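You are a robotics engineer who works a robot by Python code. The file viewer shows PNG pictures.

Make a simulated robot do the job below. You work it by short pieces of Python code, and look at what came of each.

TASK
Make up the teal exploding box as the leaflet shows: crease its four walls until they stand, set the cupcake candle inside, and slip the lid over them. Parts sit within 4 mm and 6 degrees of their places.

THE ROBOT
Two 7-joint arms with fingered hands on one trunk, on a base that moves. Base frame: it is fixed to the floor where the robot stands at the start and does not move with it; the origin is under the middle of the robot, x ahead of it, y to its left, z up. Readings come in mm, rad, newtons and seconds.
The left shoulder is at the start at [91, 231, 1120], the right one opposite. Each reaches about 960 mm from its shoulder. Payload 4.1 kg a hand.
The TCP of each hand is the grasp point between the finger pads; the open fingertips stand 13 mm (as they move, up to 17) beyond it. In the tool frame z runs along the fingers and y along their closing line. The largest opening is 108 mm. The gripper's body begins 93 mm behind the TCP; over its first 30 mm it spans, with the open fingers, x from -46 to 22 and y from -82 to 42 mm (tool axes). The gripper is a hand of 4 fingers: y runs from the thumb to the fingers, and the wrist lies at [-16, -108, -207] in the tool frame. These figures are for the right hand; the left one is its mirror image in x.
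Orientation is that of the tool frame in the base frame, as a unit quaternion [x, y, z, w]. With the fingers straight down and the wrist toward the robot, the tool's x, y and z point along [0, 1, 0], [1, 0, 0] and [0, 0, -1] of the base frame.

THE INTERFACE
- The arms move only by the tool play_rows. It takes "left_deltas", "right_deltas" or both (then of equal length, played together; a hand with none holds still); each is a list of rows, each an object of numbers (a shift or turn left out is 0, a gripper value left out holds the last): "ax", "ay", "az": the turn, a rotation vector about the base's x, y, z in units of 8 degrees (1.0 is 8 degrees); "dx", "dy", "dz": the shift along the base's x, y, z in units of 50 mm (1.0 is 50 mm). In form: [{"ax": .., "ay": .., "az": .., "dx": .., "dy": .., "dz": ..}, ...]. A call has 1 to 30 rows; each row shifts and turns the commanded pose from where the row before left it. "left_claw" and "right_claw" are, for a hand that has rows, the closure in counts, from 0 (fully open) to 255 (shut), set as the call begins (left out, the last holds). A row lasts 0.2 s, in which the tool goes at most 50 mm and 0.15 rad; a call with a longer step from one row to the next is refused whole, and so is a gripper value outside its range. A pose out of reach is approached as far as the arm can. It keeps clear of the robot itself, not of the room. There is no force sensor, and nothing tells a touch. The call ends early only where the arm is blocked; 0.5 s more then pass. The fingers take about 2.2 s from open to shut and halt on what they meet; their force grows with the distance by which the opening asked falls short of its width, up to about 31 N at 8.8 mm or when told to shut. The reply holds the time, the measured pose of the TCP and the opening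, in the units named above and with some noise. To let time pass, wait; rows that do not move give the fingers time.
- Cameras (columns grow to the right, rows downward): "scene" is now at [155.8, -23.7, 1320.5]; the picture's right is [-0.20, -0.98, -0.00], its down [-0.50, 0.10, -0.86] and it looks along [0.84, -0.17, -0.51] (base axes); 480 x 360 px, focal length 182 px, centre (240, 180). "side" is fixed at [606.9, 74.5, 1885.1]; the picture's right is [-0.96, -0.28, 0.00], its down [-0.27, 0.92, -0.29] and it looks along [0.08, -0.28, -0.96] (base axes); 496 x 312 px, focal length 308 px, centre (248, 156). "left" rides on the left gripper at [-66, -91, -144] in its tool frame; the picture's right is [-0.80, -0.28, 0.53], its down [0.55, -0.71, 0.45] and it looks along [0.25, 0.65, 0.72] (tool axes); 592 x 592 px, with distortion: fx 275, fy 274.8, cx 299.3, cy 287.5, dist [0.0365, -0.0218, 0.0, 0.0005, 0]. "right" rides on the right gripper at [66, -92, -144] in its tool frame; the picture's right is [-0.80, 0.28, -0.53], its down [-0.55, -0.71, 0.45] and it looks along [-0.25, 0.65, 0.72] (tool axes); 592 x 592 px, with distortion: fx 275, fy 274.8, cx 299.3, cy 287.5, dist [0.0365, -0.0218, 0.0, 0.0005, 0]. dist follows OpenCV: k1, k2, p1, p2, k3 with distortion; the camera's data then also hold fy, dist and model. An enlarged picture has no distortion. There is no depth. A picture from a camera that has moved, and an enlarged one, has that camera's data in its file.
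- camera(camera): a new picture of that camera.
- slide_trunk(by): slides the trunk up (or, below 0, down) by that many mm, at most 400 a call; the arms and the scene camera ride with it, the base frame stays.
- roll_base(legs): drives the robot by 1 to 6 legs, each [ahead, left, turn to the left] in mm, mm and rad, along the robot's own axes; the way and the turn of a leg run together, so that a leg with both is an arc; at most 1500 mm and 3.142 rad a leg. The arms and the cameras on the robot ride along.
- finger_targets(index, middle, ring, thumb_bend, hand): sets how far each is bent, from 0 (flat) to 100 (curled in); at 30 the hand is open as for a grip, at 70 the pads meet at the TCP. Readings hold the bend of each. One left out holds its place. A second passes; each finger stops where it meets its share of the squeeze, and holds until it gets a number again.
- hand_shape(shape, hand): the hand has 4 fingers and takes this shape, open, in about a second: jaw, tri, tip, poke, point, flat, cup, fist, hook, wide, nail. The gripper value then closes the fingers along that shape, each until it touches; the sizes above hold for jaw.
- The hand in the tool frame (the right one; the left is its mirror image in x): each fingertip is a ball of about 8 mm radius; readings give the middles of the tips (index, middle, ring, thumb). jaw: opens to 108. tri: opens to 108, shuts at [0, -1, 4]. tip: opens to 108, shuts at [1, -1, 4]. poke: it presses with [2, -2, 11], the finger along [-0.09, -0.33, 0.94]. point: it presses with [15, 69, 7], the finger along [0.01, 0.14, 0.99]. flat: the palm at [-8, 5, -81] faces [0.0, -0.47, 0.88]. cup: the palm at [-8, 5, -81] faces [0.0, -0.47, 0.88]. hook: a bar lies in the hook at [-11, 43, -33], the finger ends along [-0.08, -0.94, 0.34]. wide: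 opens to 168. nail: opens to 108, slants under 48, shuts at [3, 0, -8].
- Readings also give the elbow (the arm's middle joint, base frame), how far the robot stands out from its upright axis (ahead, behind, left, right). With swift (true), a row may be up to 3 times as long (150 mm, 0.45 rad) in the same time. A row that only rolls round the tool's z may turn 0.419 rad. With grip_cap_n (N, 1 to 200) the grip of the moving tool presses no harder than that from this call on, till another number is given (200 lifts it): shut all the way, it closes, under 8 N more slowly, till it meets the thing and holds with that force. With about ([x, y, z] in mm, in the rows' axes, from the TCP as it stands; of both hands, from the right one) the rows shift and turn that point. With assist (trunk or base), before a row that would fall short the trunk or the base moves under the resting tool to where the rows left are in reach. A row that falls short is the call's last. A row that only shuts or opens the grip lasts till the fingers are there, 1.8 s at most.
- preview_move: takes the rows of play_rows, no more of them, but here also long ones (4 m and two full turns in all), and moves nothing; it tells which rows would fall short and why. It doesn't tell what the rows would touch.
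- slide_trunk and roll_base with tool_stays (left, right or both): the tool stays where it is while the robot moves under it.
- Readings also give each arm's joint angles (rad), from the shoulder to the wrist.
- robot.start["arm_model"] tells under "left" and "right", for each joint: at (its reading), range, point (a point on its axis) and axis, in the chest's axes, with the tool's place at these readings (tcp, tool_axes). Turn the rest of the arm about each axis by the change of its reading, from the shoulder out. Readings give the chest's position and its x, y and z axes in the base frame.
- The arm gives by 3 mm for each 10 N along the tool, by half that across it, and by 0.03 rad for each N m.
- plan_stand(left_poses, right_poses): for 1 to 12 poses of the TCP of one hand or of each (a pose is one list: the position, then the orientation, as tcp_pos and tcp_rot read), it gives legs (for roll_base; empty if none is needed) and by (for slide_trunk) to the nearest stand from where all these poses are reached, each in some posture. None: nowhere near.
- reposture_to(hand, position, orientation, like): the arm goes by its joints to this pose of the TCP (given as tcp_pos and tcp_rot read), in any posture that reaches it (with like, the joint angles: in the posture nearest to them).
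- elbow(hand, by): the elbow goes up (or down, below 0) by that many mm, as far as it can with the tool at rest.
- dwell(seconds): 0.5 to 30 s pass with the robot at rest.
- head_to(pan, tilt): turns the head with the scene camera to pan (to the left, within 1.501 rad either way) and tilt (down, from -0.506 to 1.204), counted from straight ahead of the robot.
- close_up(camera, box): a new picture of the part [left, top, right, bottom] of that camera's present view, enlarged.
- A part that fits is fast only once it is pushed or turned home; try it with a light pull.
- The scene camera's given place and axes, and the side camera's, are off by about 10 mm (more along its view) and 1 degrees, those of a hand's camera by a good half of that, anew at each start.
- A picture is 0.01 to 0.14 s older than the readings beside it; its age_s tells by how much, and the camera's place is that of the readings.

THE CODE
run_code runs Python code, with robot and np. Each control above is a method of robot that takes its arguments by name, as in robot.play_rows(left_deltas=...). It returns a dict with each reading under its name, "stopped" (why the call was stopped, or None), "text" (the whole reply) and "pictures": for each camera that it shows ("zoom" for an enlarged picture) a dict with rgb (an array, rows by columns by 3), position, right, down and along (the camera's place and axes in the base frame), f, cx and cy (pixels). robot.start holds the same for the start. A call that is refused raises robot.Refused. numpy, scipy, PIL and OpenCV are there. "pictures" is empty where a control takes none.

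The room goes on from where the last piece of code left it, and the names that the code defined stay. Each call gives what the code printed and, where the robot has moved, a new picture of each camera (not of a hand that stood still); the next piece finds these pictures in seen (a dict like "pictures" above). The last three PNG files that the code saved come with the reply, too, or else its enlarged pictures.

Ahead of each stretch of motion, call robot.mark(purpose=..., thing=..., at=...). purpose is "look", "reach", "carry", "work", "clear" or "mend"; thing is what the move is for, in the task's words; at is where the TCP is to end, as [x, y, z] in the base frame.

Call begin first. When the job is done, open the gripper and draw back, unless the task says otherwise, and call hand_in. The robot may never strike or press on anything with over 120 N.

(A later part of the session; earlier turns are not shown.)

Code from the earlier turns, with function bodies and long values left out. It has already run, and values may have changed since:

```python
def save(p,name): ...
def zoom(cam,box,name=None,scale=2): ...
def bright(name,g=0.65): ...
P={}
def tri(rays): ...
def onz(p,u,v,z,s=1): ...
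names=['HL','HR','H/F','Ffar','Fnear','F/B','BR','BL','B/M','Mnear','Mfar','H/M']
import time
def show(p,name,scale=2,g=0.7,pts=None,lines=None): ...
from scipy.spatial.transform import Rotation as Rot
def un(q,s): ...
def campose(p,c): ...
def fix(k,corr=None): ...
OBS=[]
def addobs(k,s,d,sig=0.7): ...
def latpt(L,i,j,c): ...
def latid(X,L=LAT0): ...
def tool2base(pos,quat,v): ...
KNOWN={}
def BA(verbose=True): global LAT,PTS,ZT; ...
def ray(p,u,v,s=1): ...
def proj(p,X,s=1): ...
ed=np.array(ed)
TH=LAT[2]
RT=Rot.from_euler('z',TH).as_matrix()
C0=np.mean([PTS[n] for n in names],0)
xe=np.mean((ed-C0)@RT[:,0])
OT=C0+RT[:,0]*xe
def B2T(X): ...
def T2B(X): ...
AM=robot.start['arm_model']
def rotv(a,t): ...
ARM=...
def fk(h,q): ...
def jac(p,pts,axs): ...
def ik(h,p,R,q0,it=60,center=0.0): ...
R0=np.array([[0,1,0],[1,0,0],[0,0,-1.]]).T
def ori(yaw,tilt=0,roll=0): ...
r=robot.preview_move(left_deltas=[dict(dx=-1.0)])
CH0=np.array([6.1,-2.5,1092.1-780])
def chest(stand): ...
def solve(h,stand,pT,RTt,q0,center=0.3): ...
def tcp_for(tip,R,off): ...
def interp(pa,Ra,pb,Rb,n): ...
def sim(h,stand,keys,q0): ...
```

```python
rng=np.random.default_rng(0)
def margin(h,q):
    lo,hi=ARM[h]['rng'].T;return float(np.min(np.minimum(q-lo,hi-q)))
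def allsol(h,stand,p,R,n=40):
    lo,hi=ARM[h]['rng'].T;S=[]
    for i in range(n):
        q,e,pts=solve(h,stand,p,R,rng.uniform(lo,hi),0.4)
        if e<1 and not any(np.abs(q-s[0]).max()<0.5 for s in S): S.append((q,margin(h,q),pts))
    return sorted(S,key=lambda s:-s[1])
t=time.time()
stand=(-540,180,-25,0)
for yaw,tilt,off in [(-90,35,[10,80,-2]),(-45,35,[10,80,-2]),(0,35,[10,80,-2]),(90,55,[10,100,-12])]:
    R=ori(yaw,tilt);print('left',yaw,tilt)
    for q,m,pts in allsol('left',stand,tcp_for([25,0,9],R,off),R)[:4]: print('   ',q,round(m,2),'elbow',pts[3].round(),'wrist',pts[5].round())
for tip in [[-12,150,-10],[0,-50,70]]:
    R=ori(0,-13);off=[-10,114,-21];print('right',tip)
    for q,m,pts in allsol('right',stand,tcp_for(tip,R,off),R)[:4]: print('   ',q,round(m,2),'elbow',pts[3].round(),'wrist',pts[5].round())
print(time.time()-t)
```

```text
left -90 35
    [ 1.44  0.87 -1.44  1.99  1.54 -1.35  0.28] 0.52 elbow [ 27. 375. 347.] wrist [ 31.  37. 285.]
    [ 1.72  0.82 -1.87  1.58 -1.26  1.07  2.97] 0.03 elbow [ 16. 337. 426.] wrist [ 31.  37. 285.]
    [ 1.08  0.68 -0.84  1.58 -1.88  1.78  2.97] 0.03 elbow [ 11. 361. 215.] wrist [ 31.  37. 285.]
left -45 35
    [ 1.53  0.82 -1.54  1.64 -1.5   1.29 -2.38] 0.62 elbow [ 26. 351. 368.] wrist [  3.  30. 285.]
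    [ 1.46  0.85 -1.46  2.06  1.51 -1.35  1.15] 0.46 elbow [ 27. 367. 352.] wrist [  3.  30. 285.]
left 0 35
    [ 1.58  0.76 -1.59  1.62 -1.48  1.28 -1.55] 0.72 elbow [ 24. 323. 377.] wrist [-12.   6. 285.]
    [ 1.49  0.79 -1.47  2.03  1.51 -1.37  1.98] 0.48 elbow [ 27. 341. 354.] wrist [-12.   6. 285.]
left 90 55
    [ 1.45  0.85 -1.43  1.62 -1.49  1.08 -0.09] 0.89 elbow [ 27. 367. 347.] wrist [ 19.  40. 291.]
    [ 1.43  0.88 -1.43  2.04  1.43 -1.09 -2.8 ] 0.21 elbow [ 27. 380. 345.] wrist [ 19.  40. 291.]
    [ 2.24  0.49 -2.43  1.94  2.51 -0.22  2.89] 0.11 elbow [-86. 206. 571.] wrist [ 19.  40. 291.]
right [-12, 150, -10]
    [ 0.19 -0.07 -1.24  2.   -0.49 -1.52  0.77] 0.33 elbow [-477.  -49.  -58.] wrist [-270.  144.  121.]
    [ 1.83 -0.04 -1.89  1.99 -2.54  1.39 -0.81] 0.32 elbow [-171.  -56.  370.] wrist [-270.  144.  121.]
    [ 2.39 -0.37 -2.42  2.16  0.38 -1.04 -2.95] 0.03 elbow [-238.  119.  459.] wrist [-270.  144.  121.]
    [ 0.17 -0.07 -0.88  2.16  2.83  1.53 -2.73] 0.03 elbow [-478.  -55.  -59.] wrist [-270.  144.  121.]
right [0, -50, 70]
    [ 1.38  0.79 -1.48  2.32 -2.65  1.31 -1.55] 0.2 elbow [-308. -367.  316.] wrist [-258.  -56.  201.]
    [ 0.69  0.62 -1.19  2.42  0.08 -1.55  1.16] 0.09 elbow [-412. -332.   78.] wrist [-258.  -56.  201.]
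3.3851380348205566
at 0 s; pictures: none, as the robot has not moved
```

```python
def evalstand(stand,verbose=False):
    ms=[];out=[]
    q=np.array([1.58,0.76,-1.59,1.62,-1.48,1.28,-1.55])
    R=ori(0,30);off=[10,75,0]
    for tip in [[25,0,9],[205,0,9]]:
        q,e,pts=solve('left',stand,tcp_for(tip,R,off),R,q,0.3);ms.append(margin('left',q)-e/20);out.append((q,pts[3].round()))
    q=np.array([0.4,0.2,-1.2,2.1,-0.2,-1.5,0.9]);off=[-10,114,-21]
    for yaw,tip in [(0,[-12,150,-10]),(-10,[0,70,70]),(10,[-12,-150,-10]),(15,[0,-70,70])]:
        R=ori(yaw,-10)
        q,e,pts=solve('right',stand,tcp_for(tip,R,off),R,q,0.3);ms.append(margin('right',q)-e/20);out.append((q,pts[3].round()))
    if verbose:
        for o,m in zip(out,ms): print('    ',o,round(m,2))
    return min(ms)
res=[]
for X in (-520,-570,-620):
  for Y in (100,160,220):
    for hd in (-35,-20,-5):
      for dz in (-50,50,150):
        res.append((evalstand((X,Y,hd,dz)),(X,Y,hd,dz)))
res.sort(reverse=True)
print([(round(a,2),b) for a,b in res[:20]])
for a,b in res[:2]: print(b);evalstand(b,True)
```

```text
[(np.float64(0.43), (-520, 220, -35, 150)), (np.float64(0.42), (-620, 220, -35, -50)), (np.float64(0.39), (-570, 220, -35, 150)), (np.float64(0.39), (-570, 160, -20, 150)), (np.float64(0.38), (-620, 220, -35, 50)), (np.float64(0.34), (-620, 220, -35, 150)), (np.float64(0.34), (-570, 220, -35, 50)), (np.float64(0.33), (-620, 160, -35, -50)), (np.float64(0.31), (-520, 160, -35, 150)), (np.float64(0.31), (-520, 220, -20, 150)), (np.float64(0.3), (-620, 160, -20, 50)), (np.float64(0.29), (-520, 160, -20, 150)), (np.float64(0.28), (-520, 100, -20, 150)), (np.float64(0.28), (-570, 100, -20, 150)), (np.float64(0.27), (-570, 160, -35, 150)), (np.float64(0.27), (-570, 220, -35, -50)), (np.float64(0.26), (-620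, 100, -20, 150)), (np.float64(0.25), (-570, 160, -35, 50)), (np.float64(0.25), (-620, 100, -20, 50)), (np.float64(0.25), (-520, 220, -35, 50))]
(-520, 220, -35, 150)
     (array([ 1.33,  0.74, -1.66,  1.62, -1.81,  1.15, -1.3 ]), array([ 65., 284., 435.])) 0.86
     (array([ 1.27,  0.75, -1.56,  1.08, -1.62,  1.12, -1.91]), array([ 65., 297., 416.])) 0.89
     (array([ 0.13,  0.04, -1.31,  1.72, -0.46, -1.12,  0.85]), array([-540.,  -38.,   84.])) 0.44
     (array([ 0.19,  0.03, -1.2 ,  1.91, -0.42, -1.39,  0.83]), array([-518.,  -48.,   88.])) 0.43
     (array([ 0.36,  0.65, -1.01,  1.85,  0.32, -0.7 ,  0.44]), array([-589., -271.,  172.])) 0.66
     (array([ 0.47,  0.63, -1.08,  2.07,  0.33, -0.92,  0.53]), array([-548., -284.,  187.])) 0.45
(-620, 220, -35, -50)
     (array([ 1.59,  0.95, -1.56,  1.52, -1.49,  1.35, -1.65]), array([-32., 331., 350.])) 0.66
     (array([ 1.51,  0.8 , -1.51,  0.78, -1.44,  1.4 , -2.25]), array([-34., 281., 310.])) 0.61
     (array([ 0.97,  0.05, -1.4 ,  1.93,  0.16, -1.55,  1.28]), array([-401., -152.,   43.])) 0.45
     (array([ 1.37,  0.24, -1.46,  2.06,  0.48, -1.59,  1.67]), array([-355., -216.,  195.])) 0.42
     (array([ 0.97,  0.8 , -1.24,  1.99,  0.6 , -0.85,  0.81]), array([-558., -363.,  137.])) 0.52
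     (array([ 1.09,  0.71, -1.16,  2.09,  0.73, -1.02,  0.8 ]), array([-507., -350.,  162.])) 0.43
at 0 s; pictures: none, as the robot has not moved
```

```python
ST=dict(robot.start)
CMD={}
def meas(h,r=None):
    r=r or ST
    return B2T(r[h+'_tcp_pos']),RT.T@Rot.from_quat(r[h+'_tcp_rot']).as_matrix()
def sync(*hs):
    for h in hs or ('left','right'): CMD[h]=meas(h)
sync()
def upd(r):
    for k,v in r.items():
        if k not in('pictures',): ST[k]=v
    if r.get('stopped'): print('STOPPED:',r['stopped'])
    return r
def tips(h,r=None):
    r=r or ST;p,R=meas(h,r);return p+np.array(r[h+'_fingertips'])@R.T
def standnow():
    x,y,hd=ST['robot x, y, heading'];c=B2T([x,y,0]);return (c[0],c[1],np.degrees(hd-TH),ST['chest position'][2]-1092.1)
def status(*hs):
    for h in hs or ('left','right'):
        p,R=meas(h);pc,Rc=CMD[h]
        print(h,'T',p.round(1),'err',(p-pc).round(1),'rot err deg',np.degrees(Rot.from_matrix(R@Rc.T).as_rotvec()).round(2),'open',ST[h+'_opening'],'bend',ST[h+'_bend'])
        print('    q',np.array(ST[h+'_joint angles']),'elbow',B2T(ST[h+'_elbow']).round(),'tips',tips(h).round(1).tolist())
    print('stand',np.round(standnow(),1),'clock',ST['clock'])
def mkrows(h,poses,start=None):
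    p,R=start or CMD[h];out=[]
    for pn,Rn in poses:
        d=RT@(pn-p)/50;w=RT@Rot.from_matrix(Rn@R.T).as_rotvec()/np.radians(8)
        out.append(dict(dx=float(d[0]),dy=float(d[1]),dz=float(d[2]),ax=float(w[0]),ay=float(w[1]),az=float(w[2])));p,R=pn,Rn
    return out
def play(left=None,right=None,**kw):
    L={h:list(v) for h,v in (('left',left),('right',right)) if v is not None}
    n=max(len(v) for v in L.values())
    for h in L: L[h]+= [L[h][-1] if L[h] else CMD[h]]*(n-len(L[h]))
    for i in range(0,n,30):
        a={h+'_deltas':mkrows(h,L[h][i:i+30]) for h in L}
        r=upd(robot.play_rows(**a,**kw))
        for h in L: CMD[h]=L[h][i:i+30][-1]
        if r.get('stopped'): print(r['text']);break
    return r
def prev(left=None,right=None):
    L={h:list(v) for h,v in (('left',left),('right',right)) if v is not None}
    n=max(len(v) for v in L.values())
    for h in L:
        L[h]+=[L[h][-1]]*(n-len(L[h]))
        if n>30: L[h]=[L[h][int(round(i))] for i in np.linspace(0,n-1,30)]
    r=robot.preview_move(**{h+'_deltas':mkrows(h,L[h]) for h in L});print(r['text'].split('\n')[0] if 'every row is in reach' in r['text'] else r['text']);return r
def path(start,wps,v=35,w=0.11,smooth=1,n=None,ease=True):
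    """poses per row through waypoints (p,R); v mm and w rad per row at most; corners rounded"""
    K=[start]+[(np.array(p,float),R) for p,R in wps]
    cost=[max(np.linalg.norm(b[0]-a[0])/v,np.linalg.norm(Rot.from_matrix(b[1]@a[1].T).as_rotvec())/w,1e-6) for a,b in zip(K,K[1:])]
    S=np.concatenate([[0],np.cumsum(cost)])
    N=n or max(2,int(np.ceil(S[-1]))+(2 if ease else 0))
    vel=np.ones(N)
    if ease and N>=4: vel[0]=0.5;vel[-1]=0.3;vel[-2]=0.7
    s=np.cumsum(vel)/vel.sum()*S[-1]
    def at(x):
        x=min(max(x,0),S[-1]);i=min(np.searchsorted(S,x,'right')-1,len(cost)-1);f=(x-S[i])/cost[i];a,b=K[i],K[i+1]
        return a[0]+(b[0]-a[0])*f,Rot.from_rotvec(Rot.from_matrix(b[1]@a[1].T).as_rotvec()*f).as_matrix()@a[1]
    out=[]
    for x in s:
        p,R=at(x);d=min(smooth,x,S[-1]-x)
        if d>1e-6: p=(at(x-d)[0]+2*p+at(x+d)[0])/4
        out.append((p,R))
    return out
def mark(purpose,thing,pT): robot.mark(purpose=purpose,thing=thing,at=[round(float(x),1) for x in T2B(pT)])
def quatT(R): return [float(x) for x in Rot.from_matrix(RT@R).as_quat()]
STAND=(-560,205,-30,100)
evalstand(STAND,True)
print('mat',[B2T(onz(fix('d3'),*q,0,3)).round() for q in [(1250,320),(1253,690)]])
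# tuck pose of the right arm, given for the final stand
R=ori(0,-10);pt=np.array([-300,-80,260.])
qt,e,pts=solve('right',STAND,pt,R,[0.5,0.4,-1.1,2.1,0.1,-1.2,0.8],0.3);print(qt,e,pts[3],pts[5])
s0=standnow();s1=s0[:3]+(100,)
c,Rc=chest(s1)
for f in np.linspace(0,1,7):
    q=ARM['right']['at']*(1-f)+qt*f;p,Rr,pts,_=fk('right',q);print((Rc@p+c).round(),(Rc@pts[3]+c).round(),(Rc@pts[5]+c).round())
```

```text
(array([ 1.43,  0.73, -1.66,  1.55, -1.69,  1.17, -1.47]), array([ 18., 303., 420.])) 0.84
     (array([ 1.35,  0.66, -1.54,  0.91, -1.55,  1.19, -2.09]), array([ 13., 290., 385.])) 0.81
     (array([ 0.24,  0.  , -1.27,  1.78, -0.39, -1.29,  0.88]), array([-513.,  -61.,   43.])) 0.4
     (array([ 0.31, -0.02, -1.15,  1.94, -0.36, -1.55,  0.86]), array([-484.,  -68.,   53.])) 0.39
     (array([ 0.36,  0.66, -0.92,  1.95,  0.34, -0.84,  0.48]), array([-584., -296.,  128.])) 0.56
     (array([ 0.57,  0.68, -1.06,  2.13,  0.36, -1.01,  0.66]), array([-524., -323.,  166.])) 0.38
mat [array([-1023.,  -506.,  -780.]), array([-1002.,    77.,  -780.])]
[ 0.21 -0.37 -0.61  2.48 -0.51 -1.98 -0.21] 174.39736485571652 [-458.62   53.32   74.6 ] [-346.48  -32.74  378.22]
[-70.  68. 417.] [-439.    9.  405.] [-180.   69.  623.]
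[-62.  37. 286.] [-428.   30.  284.] [-160.   46.  498.]
[-44.  75. 169.] [-402.   88.  175.] [-132.   85.  386.]
[-19. 168.  92.] [-367.  178.   93.] [-104.  174.  310.]
[  6. 290.  73.] [-329.  290.   47.] [-89. 290. 287.]
[ 16. 416. 111.] [-297.  413.   41.] [-100.  405.  314.]
[  1. 520. 195.] [-277.  533.   75.] [-142.  494.  378.]
at 0 s; pictures: none, as the robot has not moved
```

```python
for pt,yaw,tilt in [([-290,-120,70.],-5,0),([-280,-100,90.],0,0),([-300,-140,100.],0,-5)]:
    R=ori(yaw,tilt);pt=np.array(pt)
    qt,e,pts=solve('right',STAND,pt,R,[0.2,0.4,-1.0,2.1,0.1,-1.2,0.8],0.3);print(pt,qt,round(e,1),pts[3],pts[5])
    c,Rc=chest(s1)
    for f in np.linspace(0,1,6):
        q=ARM['right']['at']*(1-f)+qt*f;p,Rr,pts,_=fk('right',q);print('    ',(Rc@p+c).round(),(Rc@pts[3]+c).round(),(Rc@pts[5]+c).round())
```

```text
[-290. -120.   70.] [-0.07 -0.37 -0.24  2.48 -0.19 -1.89 -0.46] 21.7 [-535.43   81.48   57.47] [-382.18 -127.63  272.36]
     [-70.  68. 417.] [-439.    9.  405.] [-180.   69.  623.]
     [-74.  36. 263.] [-440.   40.  262.] [-171.   38.  476.]
     [-74.  83. 125.] [-431.  123.  140.] [-159.   80.  344.]
     [-67. 189.  38.] [-412.  245.   58.] [-145.  174.  258.]
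     [-54. 318.  18.] [-386.  388.   29.] [-136.  289.  235.]
     [-45. 436.  63.] [-359.  531.   57.] [-140.  393.  272.]
[-280. -100.   90.] [-0.01 -0.37 -0.29  2.48 -0.19 -1.98 -0.45] 27.4 [-517.93   73.57   59.27] [-366.19 -116.43  292.23]
     [-70.  68. 417.] [-439.    9.  405.] [-180.   69.  623.]
     [-74.  37. 262.] [-437.   40.  261.] [-168.   40.  476.]
     [-72.  90. 125.] [-421.  122.  139.] [-150.   85.  346.]
     [-61. 201.  42.] [-396.  244.   58.] [-132.  184.  264.]
     [-47. 336.  29.] [-367.  387.   30.] [-122.  303.  248.]
     [-40. 460.  82.] [-340.  530.   59.] [-129.  409.  292.]
[-300. -140.  100.] [ 0.07 -0.37 -0.05  2.48 -0.05 -1.98 -0.56] 60.5 [-498.76   55.58   59.72] [-378.77 -166.79  283.65]
     [-70.  68. 417.] [-439.    9.  405.] [-180.   69.  623.]
     [-72.  36. 281.] [-434.   39.  263.] [-177.   37.  491.]
     [-65.  76. 157.] [-412.  118.  142.] [-161.   69.  370.]
     [-49. 170.  74.] [-380.  237.   61.] [-141.  151.  288.]
     [-31. 293.  48.] [-345.  378.   32.] [-125.  256.  260.]
     [-23. 414.  79.] [-316.  521.   60.] [-123.  357.  284.]
at 0 s; pictures: none, as the robot has not moved
```

```python
def extent(stand):
    c,Rc=chest(stand);p,Rr,pts,_=fk('right',ARM['right']['at'])
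    box=np.array([[x,y,0] for x in(-51,25) for y in (-70,78)])@Rr.T+p
    return round(min((box@Rc.T+c)[:,1].min(),(pts@Rc.T+c)[3:,1].min()-95))
res=[]
for X in (-520,-560,-600):
  for Y in (240,280,320):
    for hd in (-45,-37,-30,-22):
      for dz in (0,100,170):
        s=(X,Y,hd,dz)
        if extent(s)>-475: res.append((round(evalstand(s),2),s,extent(s)))
res.sort(reverse=True)
print(res[:20])
for a,b,_ in res[:2]: print(b);evalstand(b,True)
```

```text
[(np.float64(0.56), (-520, 320, -37, 170), -439), (np.float64(0.53), (-520, 320, -45, 170), -442), (np.float64(0.52), (-600, 320, -45, 0), -442), (np.float64(0.51), (-560, 320, -37, 100), -439), (np.float64(0.5), (-560, 320, -45, 100), -442), (np.float64(0.48), (-520, 320, -45, 100), -442), (np.float64(0.48), (-520, 280, -30, 170), -464), (np.float64(0.47), (-560, 320, -45, 170), -442), (np.float64(0.45), (-600, 320, -45, 100), -442), (np.float64(0.43), (-560, 280, -30, 100), -464), (np.float64(0.42), (-600, 320, -37, 0), -439), (np.float64(0.4), (-520, 320, -37, 100), -439), (np.float64(0.4), (-560, 320, -45, 0), -442), (np.float64(0.4), (-600, 320, -45, 170), -442), (np.float64(0.37), (-560, 320, -37, 170), -439), (np.float64(0.36), (-520, 320, -30, 170), -424), (np.float64(0.34), (-520, 320, -30, 100), -424), (np.float64(0.33), (-520, 280, -30, 100), -464), (np.float64(0.33), (-560, 280, -30, 170), -464), (np.float64(0.32), (-600, 280, -30, 0), -464)]
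(-520, 320, -37, 170)
     (array([ 1.36,  0.53, -1.69,  1.3 , -1.71,  1.12, -1.38]), array([ 39., 290., 438.])) 0.88
     (array([ 1.27,  0.49, -1.54,  0.69, -1.57,  1.14, -2.03]), array([ 32., 290., 405.])) 0.65
     (array([ 0.19,  0.2 , -1.22,  1.77, -0.31, -1.  ,  0.8 ]), array([-564.,   -5.,  112.])) 0.6
     (array([ 0.27,  0.23, -1.13,  1.95, -0.24, -1.26,  0.83]), array([-541.,  -31.,  122.])) 0.56
     (array([ 0.52,  0.76, -1.11,  1.65,  0.59, -0.46,  0.32]), array([-582., -216.,  240.])) 0.86
     (array([ 0.55,  0.75, -1.07,  1.91,  0.57, -0.7 ,  0.36]), array([-572., -220.,  246.])) 0.6
(-520, 320, -45, 170)
     (array([ 1.31,  0.72, -1.67,  1.45, -1.75,  1.11, -1.29]), array([ 65., 279., 444.])) 0.89
     (array([ 1.22,  0.74, -1.53,  0.91, -1.6 ,  1.11, -1.91]), array([ 67., 297., 417.])) 0.87
     (array([ 0.26,  0.13, -1.3 ,  1.7 , -0.25, -0.97,  0.75]), array([-572.,   11.,  114.])) 0.53
     (array([ 0.37,  0.16, -1.22,  1.87, -0.19, -1.23,  0.84]), array([-546.,  -26.,  130.])) 0.56
     (array([ 0.67,  0.63, -1.23,  1.55,  0.69, -0.45,  0.24]), array([-582., -202.,  243.])) 0.96
     (array([ 0.67,  0.61, -1.15,  1.81,  0.65, -0.7 ,  0.28]), array([-576., -202.,  245.])) 0.7
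at 0 s; pictures: none, as the robot has not moved
```

```python
def leg_to(X,Y,hd):
    x0,y0,h0,_=standnow();w=np.radians(hd-h0);a=np.radians(h0)+w/2
    d=np.array([X-x0,Y-y0]);k=1/np.sinc(w/2/np.pi)
    return [float(k*(d[0]*np.cos(a)+d[1]*np.sin(a))),float(k*(-d[0]*np.sin(a)+d[1]*np.cos(a))),float(w)]
leg=leg_to(-550,310,-39);print(leg)
mark('reach','teal box',[-44,-136,414])
r=upd(robot.slide_trunk(by=110))
r=upd(robot.roll_base(legs=[leg]));sync();status()
```

```text
[19.78544141729991, -353.0658221533179, -0.5315624847509839]
left T [ -53.8 -141.9  413.5] err [0. 0. 0.] rot err deg [0. 0. 0.] open 107.3 bend [30.0, 30.0, 30.0, 30.0]
    q [ 1.87  0.66 -1.29  1.35 -1.79  1.45 -2.03] elbow [-23. 257. 593.] tips [[-13.1, -187.7, 410.0], [0.6, -174.0, 409.2], [11.7, -160.5, 413.9], [-94.9, -97.0, 411.1]]
right T [-545.4 -360.5  422.5] err [0. 0. 0.] rot err deg [0. 0. 0.] open 107.9 bend [30.0, 30.0, 30.0, 30.0]
    q [-0.09  1.5   0.8   2.22  1.58 -1.65  0.57] elbow [-891. -214.  414.] tips [[-493.1, -392.7, 418.2], [-505.8, -408.0, 418.9], [-515.5, -422.7, 422.8], [-597.2, -327.0, 421.9]]
stand [-549.3  315.5  -40.3  108.7] clock 5.0
at 5 s; pictures: scene, right, left, side
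```

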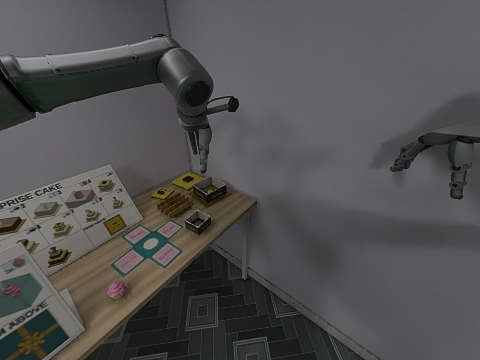

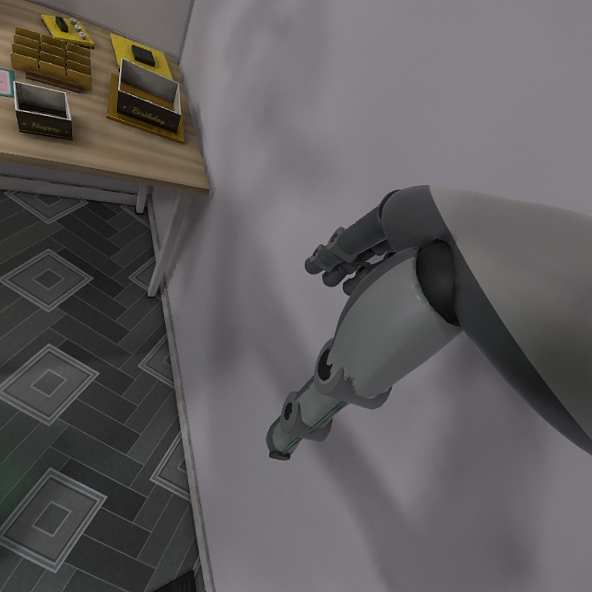

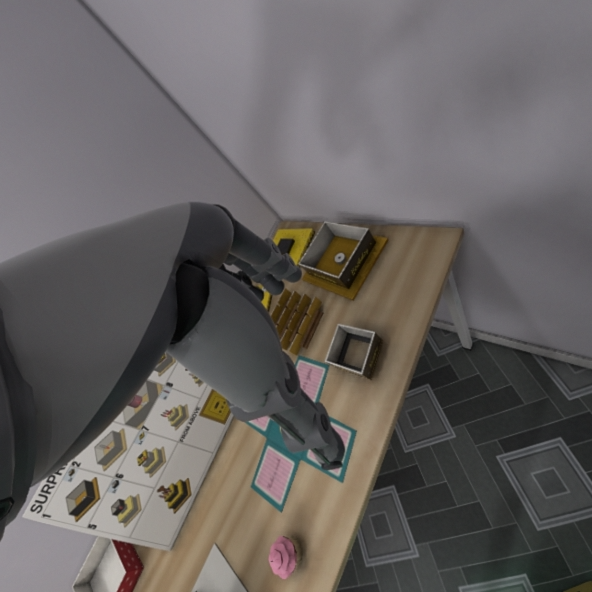

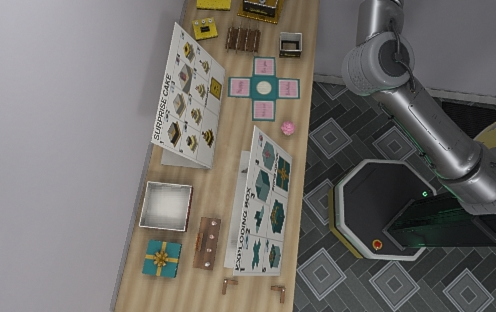

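```python
P['l2']=zoom('left',[215,315,425,525]);P['s8']=zoom('scene',[95,200,235,305]);P['l3']=zoom('left',[340,330,592,582])
stat=[n for n in PTS if n not in KNOWN]
lats=[latpt(LAT,i,j,c) for i in range(-1,3) for j in range(-1,3) for c in range(4)]
for k,f,s in(('l2','a.png',1.6),('s8','b.png',2.5),('l3','c.png',1.6)):
    show(P[k],f,s,0.6,pts=proj(fix(k),[PTS[n] for n in stat]+lats))
```

```text
at 5 s; pictures: a.png, b.png, c.png
```

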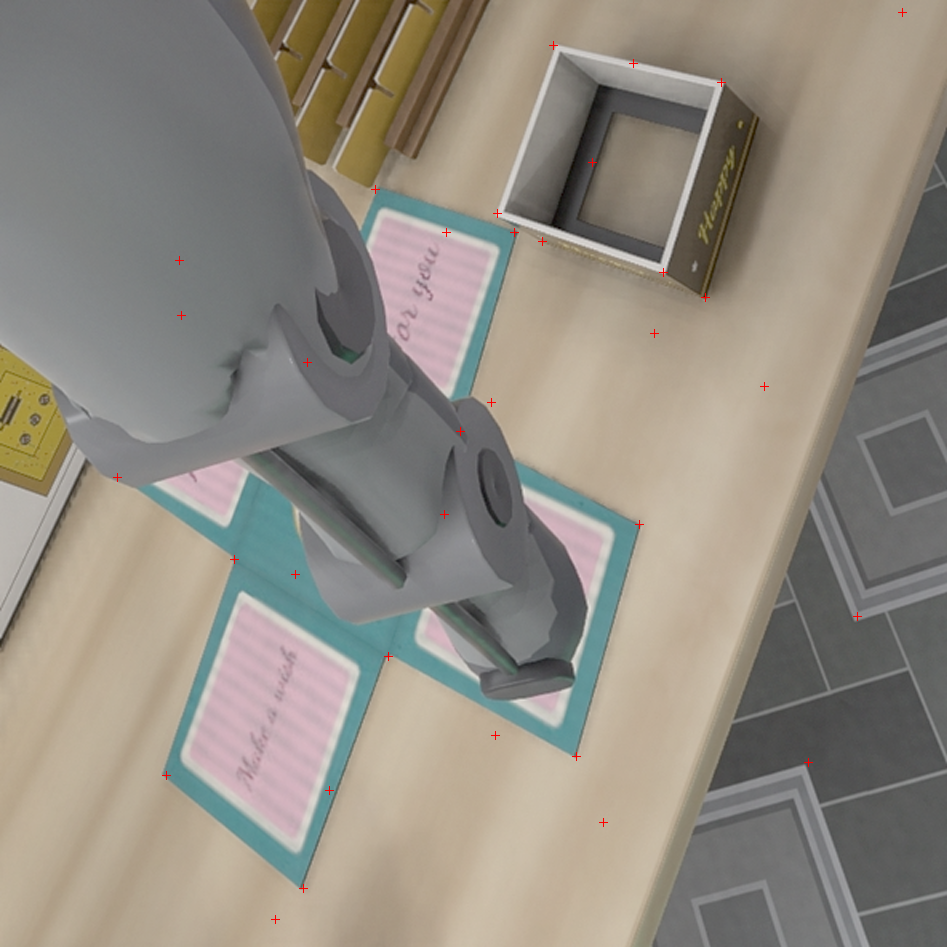

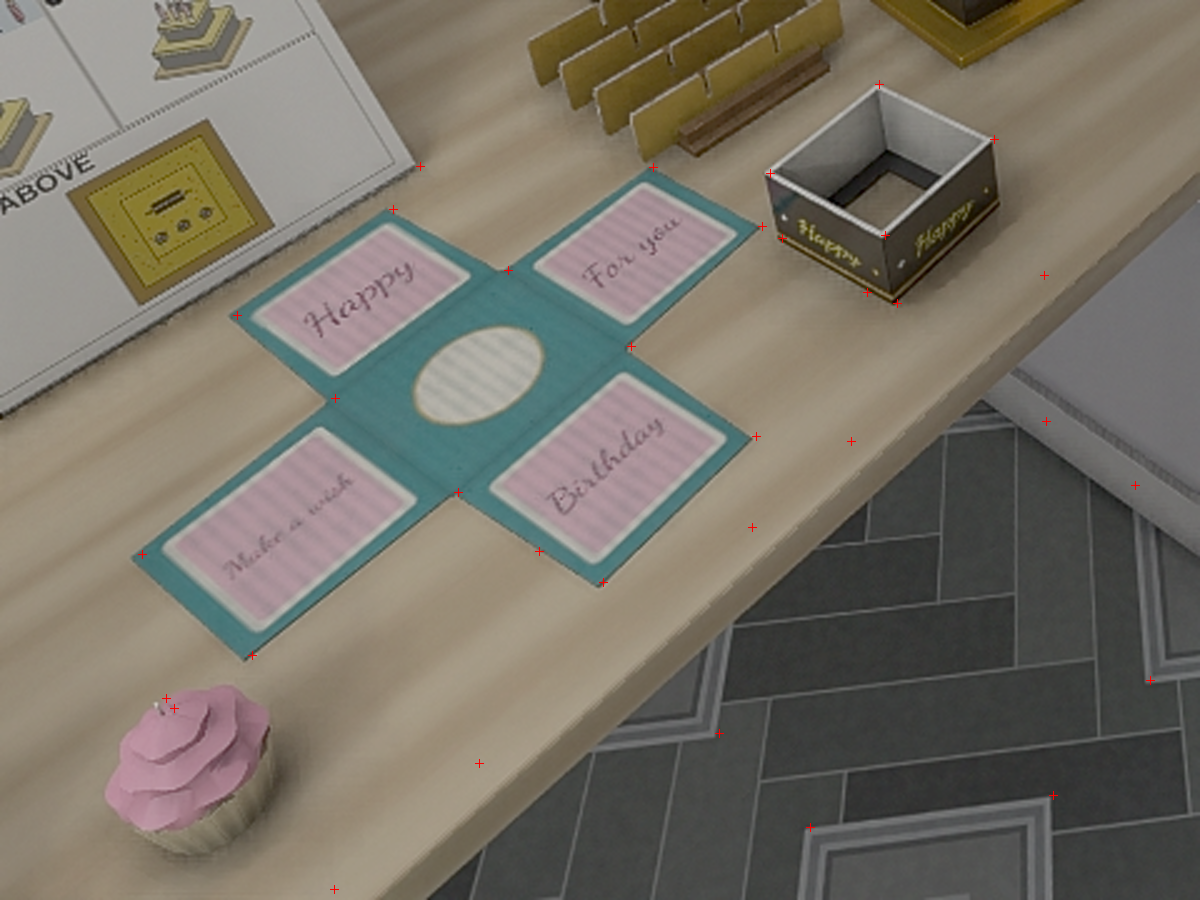

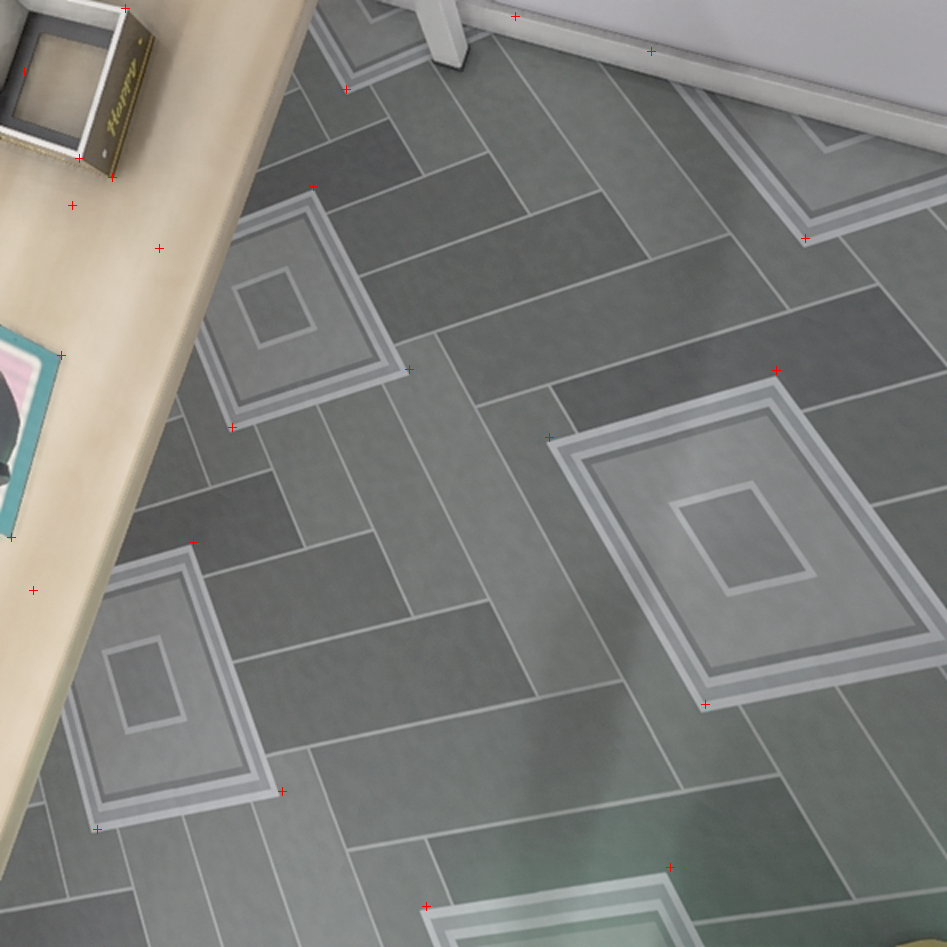

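```python
addobs('l2',1.6,{'Ffar':(378,187),'Fnear':(516,230),'BR':(639,523),'BL':(576,756),'B/M':(388,654),'Mnear':(302,886),'Mfar':(165,774),'H/M':(235,557),'bbAt':(499,211),'bbBt':(665,269),'bbCt':(723,82),'bbDt':(556,45),'bbB':(706,297)},0.9)
addobs('s8',2.5,{'HL':(229,316),'HR':(389,209),'H/F':(503,271),'Ffar':(651,167),'Fnear':(760,227),'F/B':(625,348),'BR':(753,438),'BL':(599,587),'B/M':(454,493),'Mnear':(245,660),'Mfar':(131,557),'H/M':(329,400),'bbAt':(766,173),'bbBt':(884,236),'bbCt':(993,140),'bbDt':(876,85),'bbB':(893,302),'wick':(156,703),'cakeBR':(416,166)},0.7)
for k,s,L in [('l3',1.6,[(346,92),(314,190),(409,373),(232,430),(806,246),(777,376),(546,443),(703,711),(191,545),(282,795),(94,830),(667,873),(420,911)]),('s8',2.5,[(1147,681),(1052,797),(805,828),(716,737)])]:
    for q in L: OBS.append((k,un(q,s),('lat',)+latid(onz(fix(k),*q,0,s),LAT),0.7))
BA()
for n in PTS: print(n,B2T(PTS[n]).round(1),end='; ')
mark('reach','teal box',[205,0,20])
r=upd(robot.hand_shape(shape='flat',hand='left'))
r=upd(robot.hand_shape(shape='flat',hand='right'))
print();print(r['text'])
P['s9']=zoom('scene',[375,115,480,205]);show(P['s9'],'a.png',2,0.6)
P['s10']=zoom('scene',[165,95,265,185]);show(P['s10'],'b.png',2,0.6)
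```

```text
right [-0.06  0.07  0.52] [-3.02  5.48  3.64]
left [ 0.23 -0.1  -0.17] [-3.83  0.06 -0.04]
scene [-1.03  0.17  0.29] [-0.14 -5.53 21.08]
side [-0.46  0.64 -0.4 ] [-3.18 -0.16 -5.76]
lat [ 261.89 -741.46    0.15  420.13  146.36] ZT 779.9162189463601 +- 1.020403906050853
d0 rms 0.33; d1 rms 0.45; d2 rms 0.39; d3 rms 0.78; d5 rms 0.55; l1 rms 0.13; l2 rms 0.3; l3 rms 0.85; r1 rms 0.85; r2 rms 0.57; r3 rms 0.11; s0 rms 0.47; s1 rms 0.89; s3 rms 0.81; s4 rms 0.22; s5 rms 0.63; s6 rms 0.2; s7 rms 0.21; s8 rms 0.48; []
B/M [139.   42.3  -0.1]; BL [44.6 27.4 -0. ]; BR [ 54.1 -61.8  -0.2]; F/B [149.1 -56.2   0. ]; Ffar [ 253.2 -140.9   -0. ]; Fnear [ 164.3 -150.6   -0.1]; H/F [247.  -45.8  -0.1]; H/M [237.8  52.2  -0.1]; HL [331.8  58.1  -0.1]; HR [341.4 -31.1  -0.1]; Lindex0 [296.  488.2 300. ]; Lring0 [302.8 524.8 304.2]; Lthumb0 [177.2 523.2 301.8]; Mfar [222.3 146.8  -0. ]; Mnear [133.9 137.6  -0.2]; Rindex0 [ -6.3  63.8 308.8]; Rthumb0 [-128.9   66.7  311. ]; bbA [ 148.6 -152.1   -0.8]; bbAt [ 149.3 -153.6   46.8]; bbB [  62.8 -159.1    0.4]; bbBt [  63.5 -160.3   48.5]; bbCt [  70.6 -244.4   48.4]; bbDt [ 156.2 -236.4   48.7]; cakeBR [357.7 -57.    3.8]; cakeTL [492.  367.9 267.4]; cakeTR [509.  -50.9 265.3]; leafBR [ 53.8 274.6   3.3]; leafTR [204.7 271.8 259.7]; wick [ 82.3 169.4  67.7]; wickb [ 82.5 169.2  60.3]; 
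clock: 6.8
left_tcp_pos: [484.5, -714.1, 1193.3]
left_tcp_rot: [0.872, 0.489, 0.0, -0.001]
left_opening: 0.0
left_shape: flat
left_bend: [0.0, 0.0, 1.0, 71.0]
left_fingertips: [[-12.8, 104.1, -25.4], [11.4, 114.9, -21.3], [34.9, 104.6, -26.2], [-14.1, 52.9, -30.2]]
left_joint angles: [1.874, 0.66, -1.286, 1.349, -1.794, 1.445, -2.033]
left_elbow: [454.9, -314.5, 1374.8]
right_tcp_pos: [31.8, -1004.7, 1202.2]
right_tcp_rot: [0.873, 0.489, 0.0, -0.002]
right_opening: 0.0
right_shape: flat
right_bend: [2.0, 4.0, 3.0, 30.0]
right_fingertips: [[12.4, 101.3, -23.1], [-12.0, 109.2, -15.7], [-33.1, 101.9, -22.4], [12.9, 50.3, -26.7]]
right_joint angles: [-0.089, 1.497, 0.798, 2.215, 1.58, -1.646, 0.574]
right_elbow: [-333.2, -911.7, 1193.9]
trunk travel left (down, up): [-708.0, 232.0]
robot x, y, heading: [-74.4, -336.5, -0.552]
stands out: [800.0, 289.0, 364.0, 697.0]
chest position: [-73.4, -341.9, 1200.8]
chest axes: [[0.8527, -0.5223, -0.0035], [0.5223, 0.8527, 0.002], [0.0019, -0.0035, 1.0]]
head pan, tilt: [-0.204, 0.527]
at 7 s; pictures: scene, right, left, side, a.png, b.png
```

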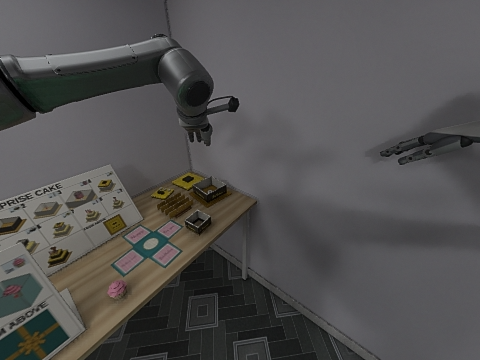

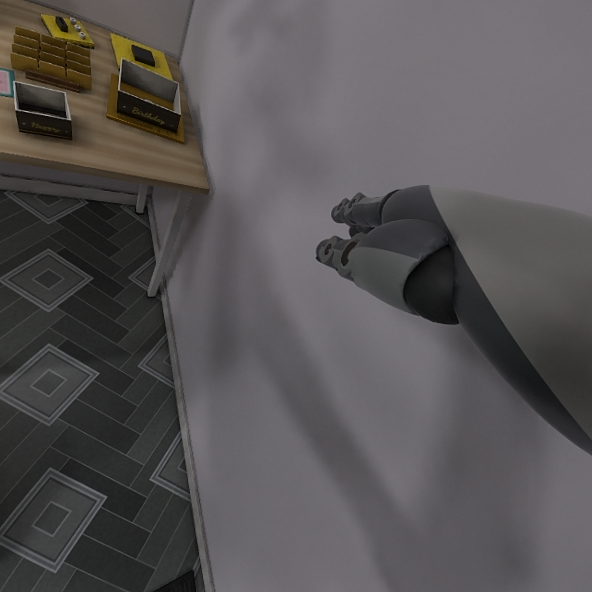

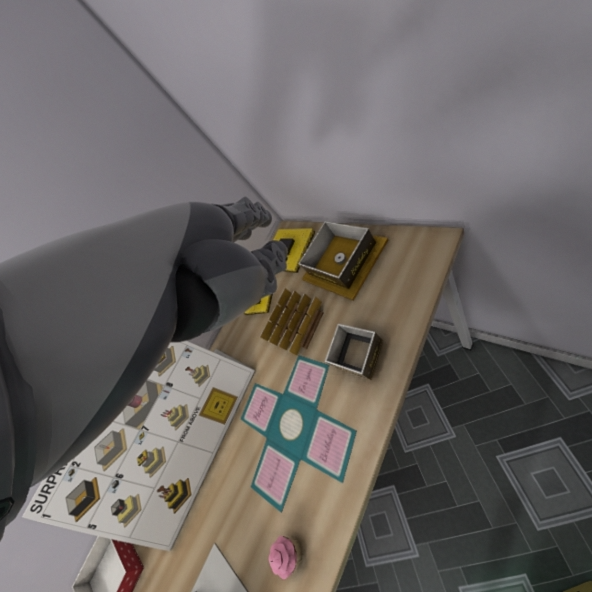

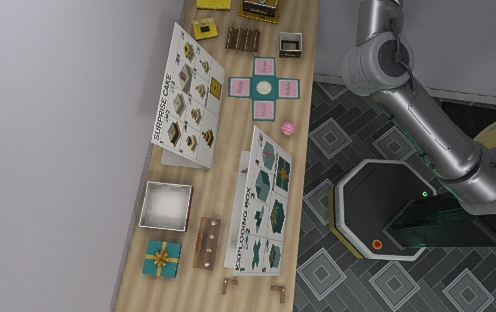

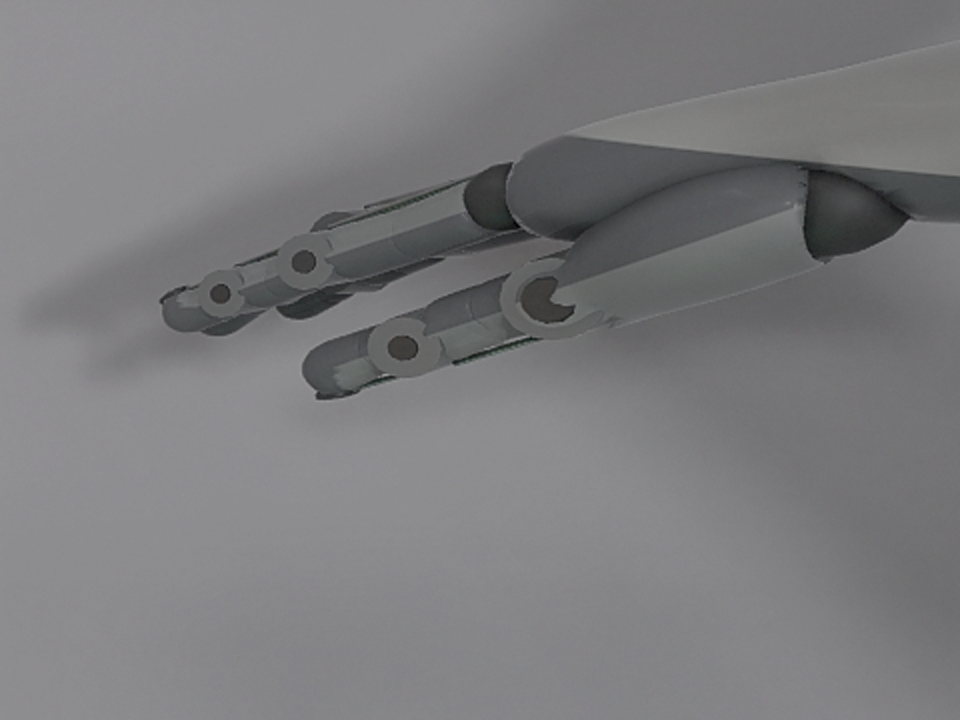

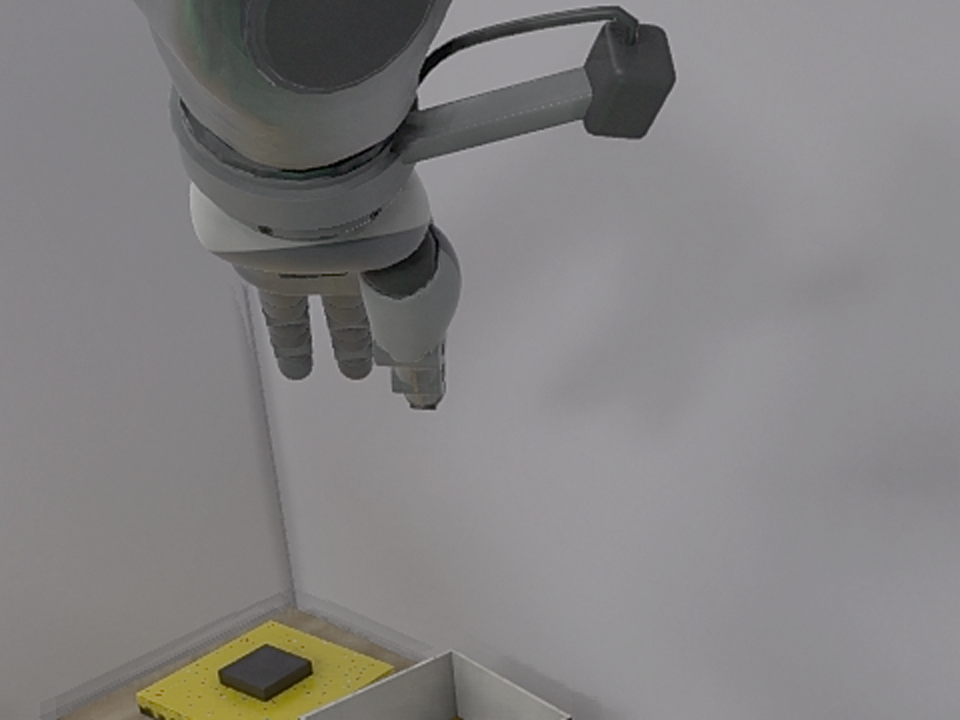

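```python
LM=np.array([11.4,114.9,-21.3]);RI=np.array([12.8,104.1,-25.4]);RM=np.array([-11.4,114.9,-21.3]);RR=np.array([-34.9,104.6,-26.2])
SN=standnow()
R=ori(25,-10);pR=tcp_for([-80,-140,25],R,RI)
qt,e,pts=solve('right',SN,pR,R,[0.55,0.75,-1.07,1.91,0.57,-0.7,0.36],0.3);print(qt,e,pts[3],pts[5])
c,Rc=chest(SN);q0=np.array(ST['right_joint angles'])
for f in np.linspace(0,1,7):
    q=q0*(1-f)+qt*f;p,Rr,pts,_=fk('right',q);print('    ',(Rc@(p+Rr@RM)+c).round(),(Rc@pts[3]+c).round(),(Rc@pts[5]+c).round())
keys=[]
for n,yaw,t,off in [('F0',25,[-11,-130,-20],RI),('F1',25,[10,-55,75],RI),('mid',10,[-170,0,60],RM),('M0',-10,[-25,125,-20],RR),('M1',-10,[-10,50,75],RR)]:
    R=ori(yaw,-10);keys.append((n,tcp_for(t,R,off),R))
sim('right',SN,keys,qt)
for yaw in (0,-15):
    R=ori(yaw,52)
    sim('left',SN,[(n,tcp_for(t,R,LM),R) for n,t in [('above',[200,0,120]),('press',[213,0,8]),('edge',[28,0,8])]],np.array(ST['left_joint angles']))
```

```text
[ 0.71  0.87 -1.05  1.76  1.29 -0.61 -0.31] 0.03932455320075765 [-619.8  -261.58  248.37] [-285.96 -267.99  166.9 ]
     [-465. -439.  450.] [-891. -213.  416.] [-639. -298.  635.]
     [-403. -453.  374.] [-867. -226.  371.] [-607. -354.  556.]
     [-327. -444.  297.] [-832. -240.  330.] [-555. -388.  469.]
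     [-245. -407.  222.] [-788. -251.  296.] [-487. -393.  381.]
     [-165. -342.  150.] [-736. -259.  270.] [-412. -371.  300.]
     [-100. -255.   85.] [-679. -263.  254.] [-342. -326.  229.]
     [ -59. -157.   23.] [-620. -262.  248.] [-286. -268.  167.]
   right F0 err 0.0 [ 0.71  0.61 -0.94  1.47  1.27 -0.7  -0.47] elbow [-550. -216.  196.] wrist [-217. -258.  122.]
   right F1 err 0.0 [ 0.75  0.6  -0.93  1.75  1.02 -0.85 -0.08] elbow [-537. -220.  206.] wrist [-196. -183.  217.]
   right mid err 0.0 [ 0.24  0.78 -1.02  2.4   0.23 -1.02  0.5 ] elbow [-729. -169.  145.] wrist [-417.  -49.  204.]
   right M0 err 0.0 [ 0.24  0.02 -1.24  1.72 -0.38 -1.2   0.88] elbow [-554.   40.   52.] wrist [-259.  185.  121.]
   right M1 err 0.0 [ 0.45  0.13 -1.13  1.96 -0.12 -1.41  0.83] elbow [-515.  -40.   82.] wrist [-244.  110.  216.]
   left above err 0.0 [ 1.45  0.66 -1.47  0.58 -1.18  1.61 -2.26] elbow [ 27. 282. 432.] wrist [209.   5. 410.]
   left press err 0.0 [ 1.31  0.48 -1.44  0.26 -1.24  1.54 -2.45] elbow [ -3. 242. 359.] wrist [222.   5. 298.]
   left edge err 0.0 [ 1.29  0.73 -1.47  1.25 -1.32  1.29 -1.74] elbow [ 38. 326. 383.] wrist [ 37.   5. 298.]
   left above err 0.0 [ 1.46  0.65 -1.49  0.55 -1.21  1.66 -2.53] elbow [ 25. 277. 434.] wrist [210.   2. 410.]
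   left press err 0.0 [ 1.32  0.45 -1.46  0.2  -1.28  1.59 -2.73] elbow [ -8. 233. 360.] wrist [223.   2. 298.]
   left edge err 0.0 [ 1.3   0.73 -1.49  1.24 -1.32  1.35 -2.  ] elbow [ 38. 322. 387.] wrist [ 38.   2. 298.]
at 7 s; pictures: none, as the robot has not moved
```

```python
R=ori(25,-10);pR=tcp_for([-80,-140,25],R,RI)
mark('reach','teal box wall',pR)
r=upd(robot.reposture_to(hand='right',position=[float(x) for x in T2B(pR)],orientation=quatT(R),like=[0.68,0.85,-1.03,1.78,1.15,-0.6,-0.2]));sync('right')
RL=ori(0,38)
w=path(CMD['left'],[(tcp_for([185,-5,130],RL,LM),RL),(tcp_for([212,0,20],RL,LM),RL)],v=40,w=0.13)
r=prev(left=w)
if 'every row is in reach' in r['text']:
    mark('reach','teal box base',w[-1][0]);r=play(left=w)
status()
```

```text
every row is in reach
left T [108.   -9.2  75.1] err [-0.4  2.2  1.1] rot err deg [-0.13 -0.09 -0.1 ] open 0.0 bend [0.0, 0.0, 1.0, 71.0]
    q [ 1.28  0.68 -1.35  0.84 -1.55  1.36 -2.05] elbow [ 26. 311. 378.] tips [[205.7, -22.2, 31.2], [211.8, 1.9, 21.3], [206.7, 25.5, 31.4], [168.3, -23.4, 66.5]]
right T [-162.4 -192.9  -18. ] err [-0.  -0.2 -0.2] rot err deg [ 0.09 -0.08  0.11] open 0.0 bend [0.0, 0.0, 1.0, 71.0]
    q [ 0.71  0.87 -1.03  1.77  1.28 -0.63 -0.31] elbow [-624. -260.  247.] tips [[-78.9, -139.6, 25.9], [-59.2, -158.1, 22.8], [-57.8, -182.9, 25.8], [-126.2, -159.9, 20.4]]
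stand [-549.2  315.6  -40.3  109.3] clock 14.5
at 15 s; pictures: scene, right, left, side
```

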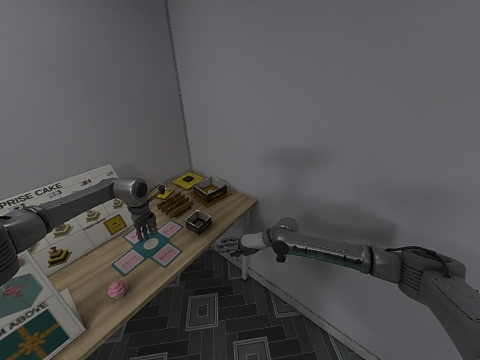

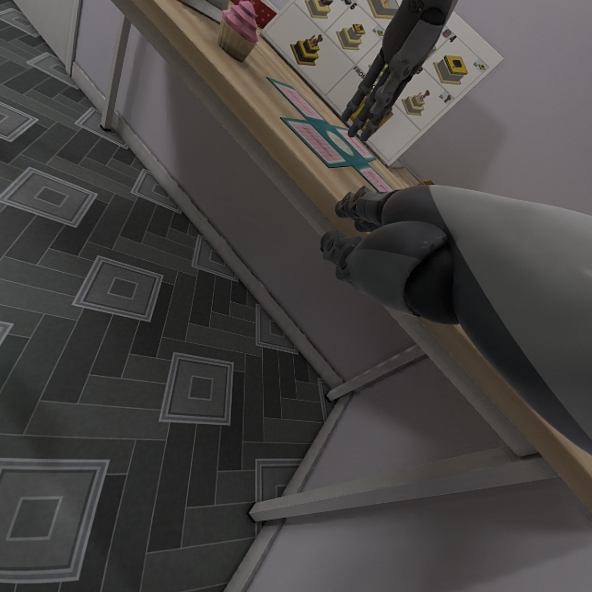

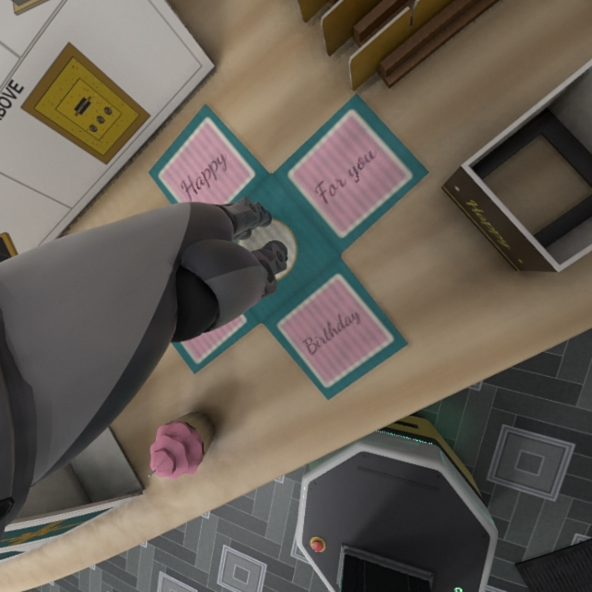

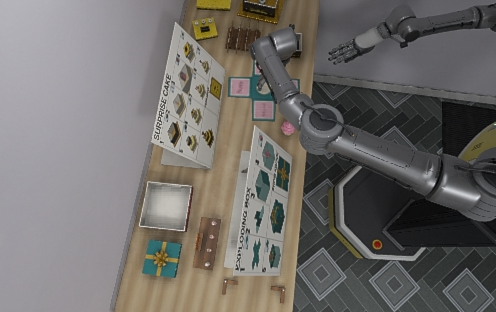

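```python
P['l4']=zoom('left',[130,40,592,500]);P['r5']=zoom('right',[215,0,425,210])
stat=[n for n in PTS if n not in KNOWN]
show(P['l4'],'a.png',2,0.7,pts=proj(fix('l4'),[PTS[n] for n in stat]))
show(P['r5'],'b.png',2,0.55,pts=proj(fix('r5'),[PTS[n] for n in stat]+list(T2B(tips('left')))))
```

```text
at 15 s; pictures: a.png, b.png
```

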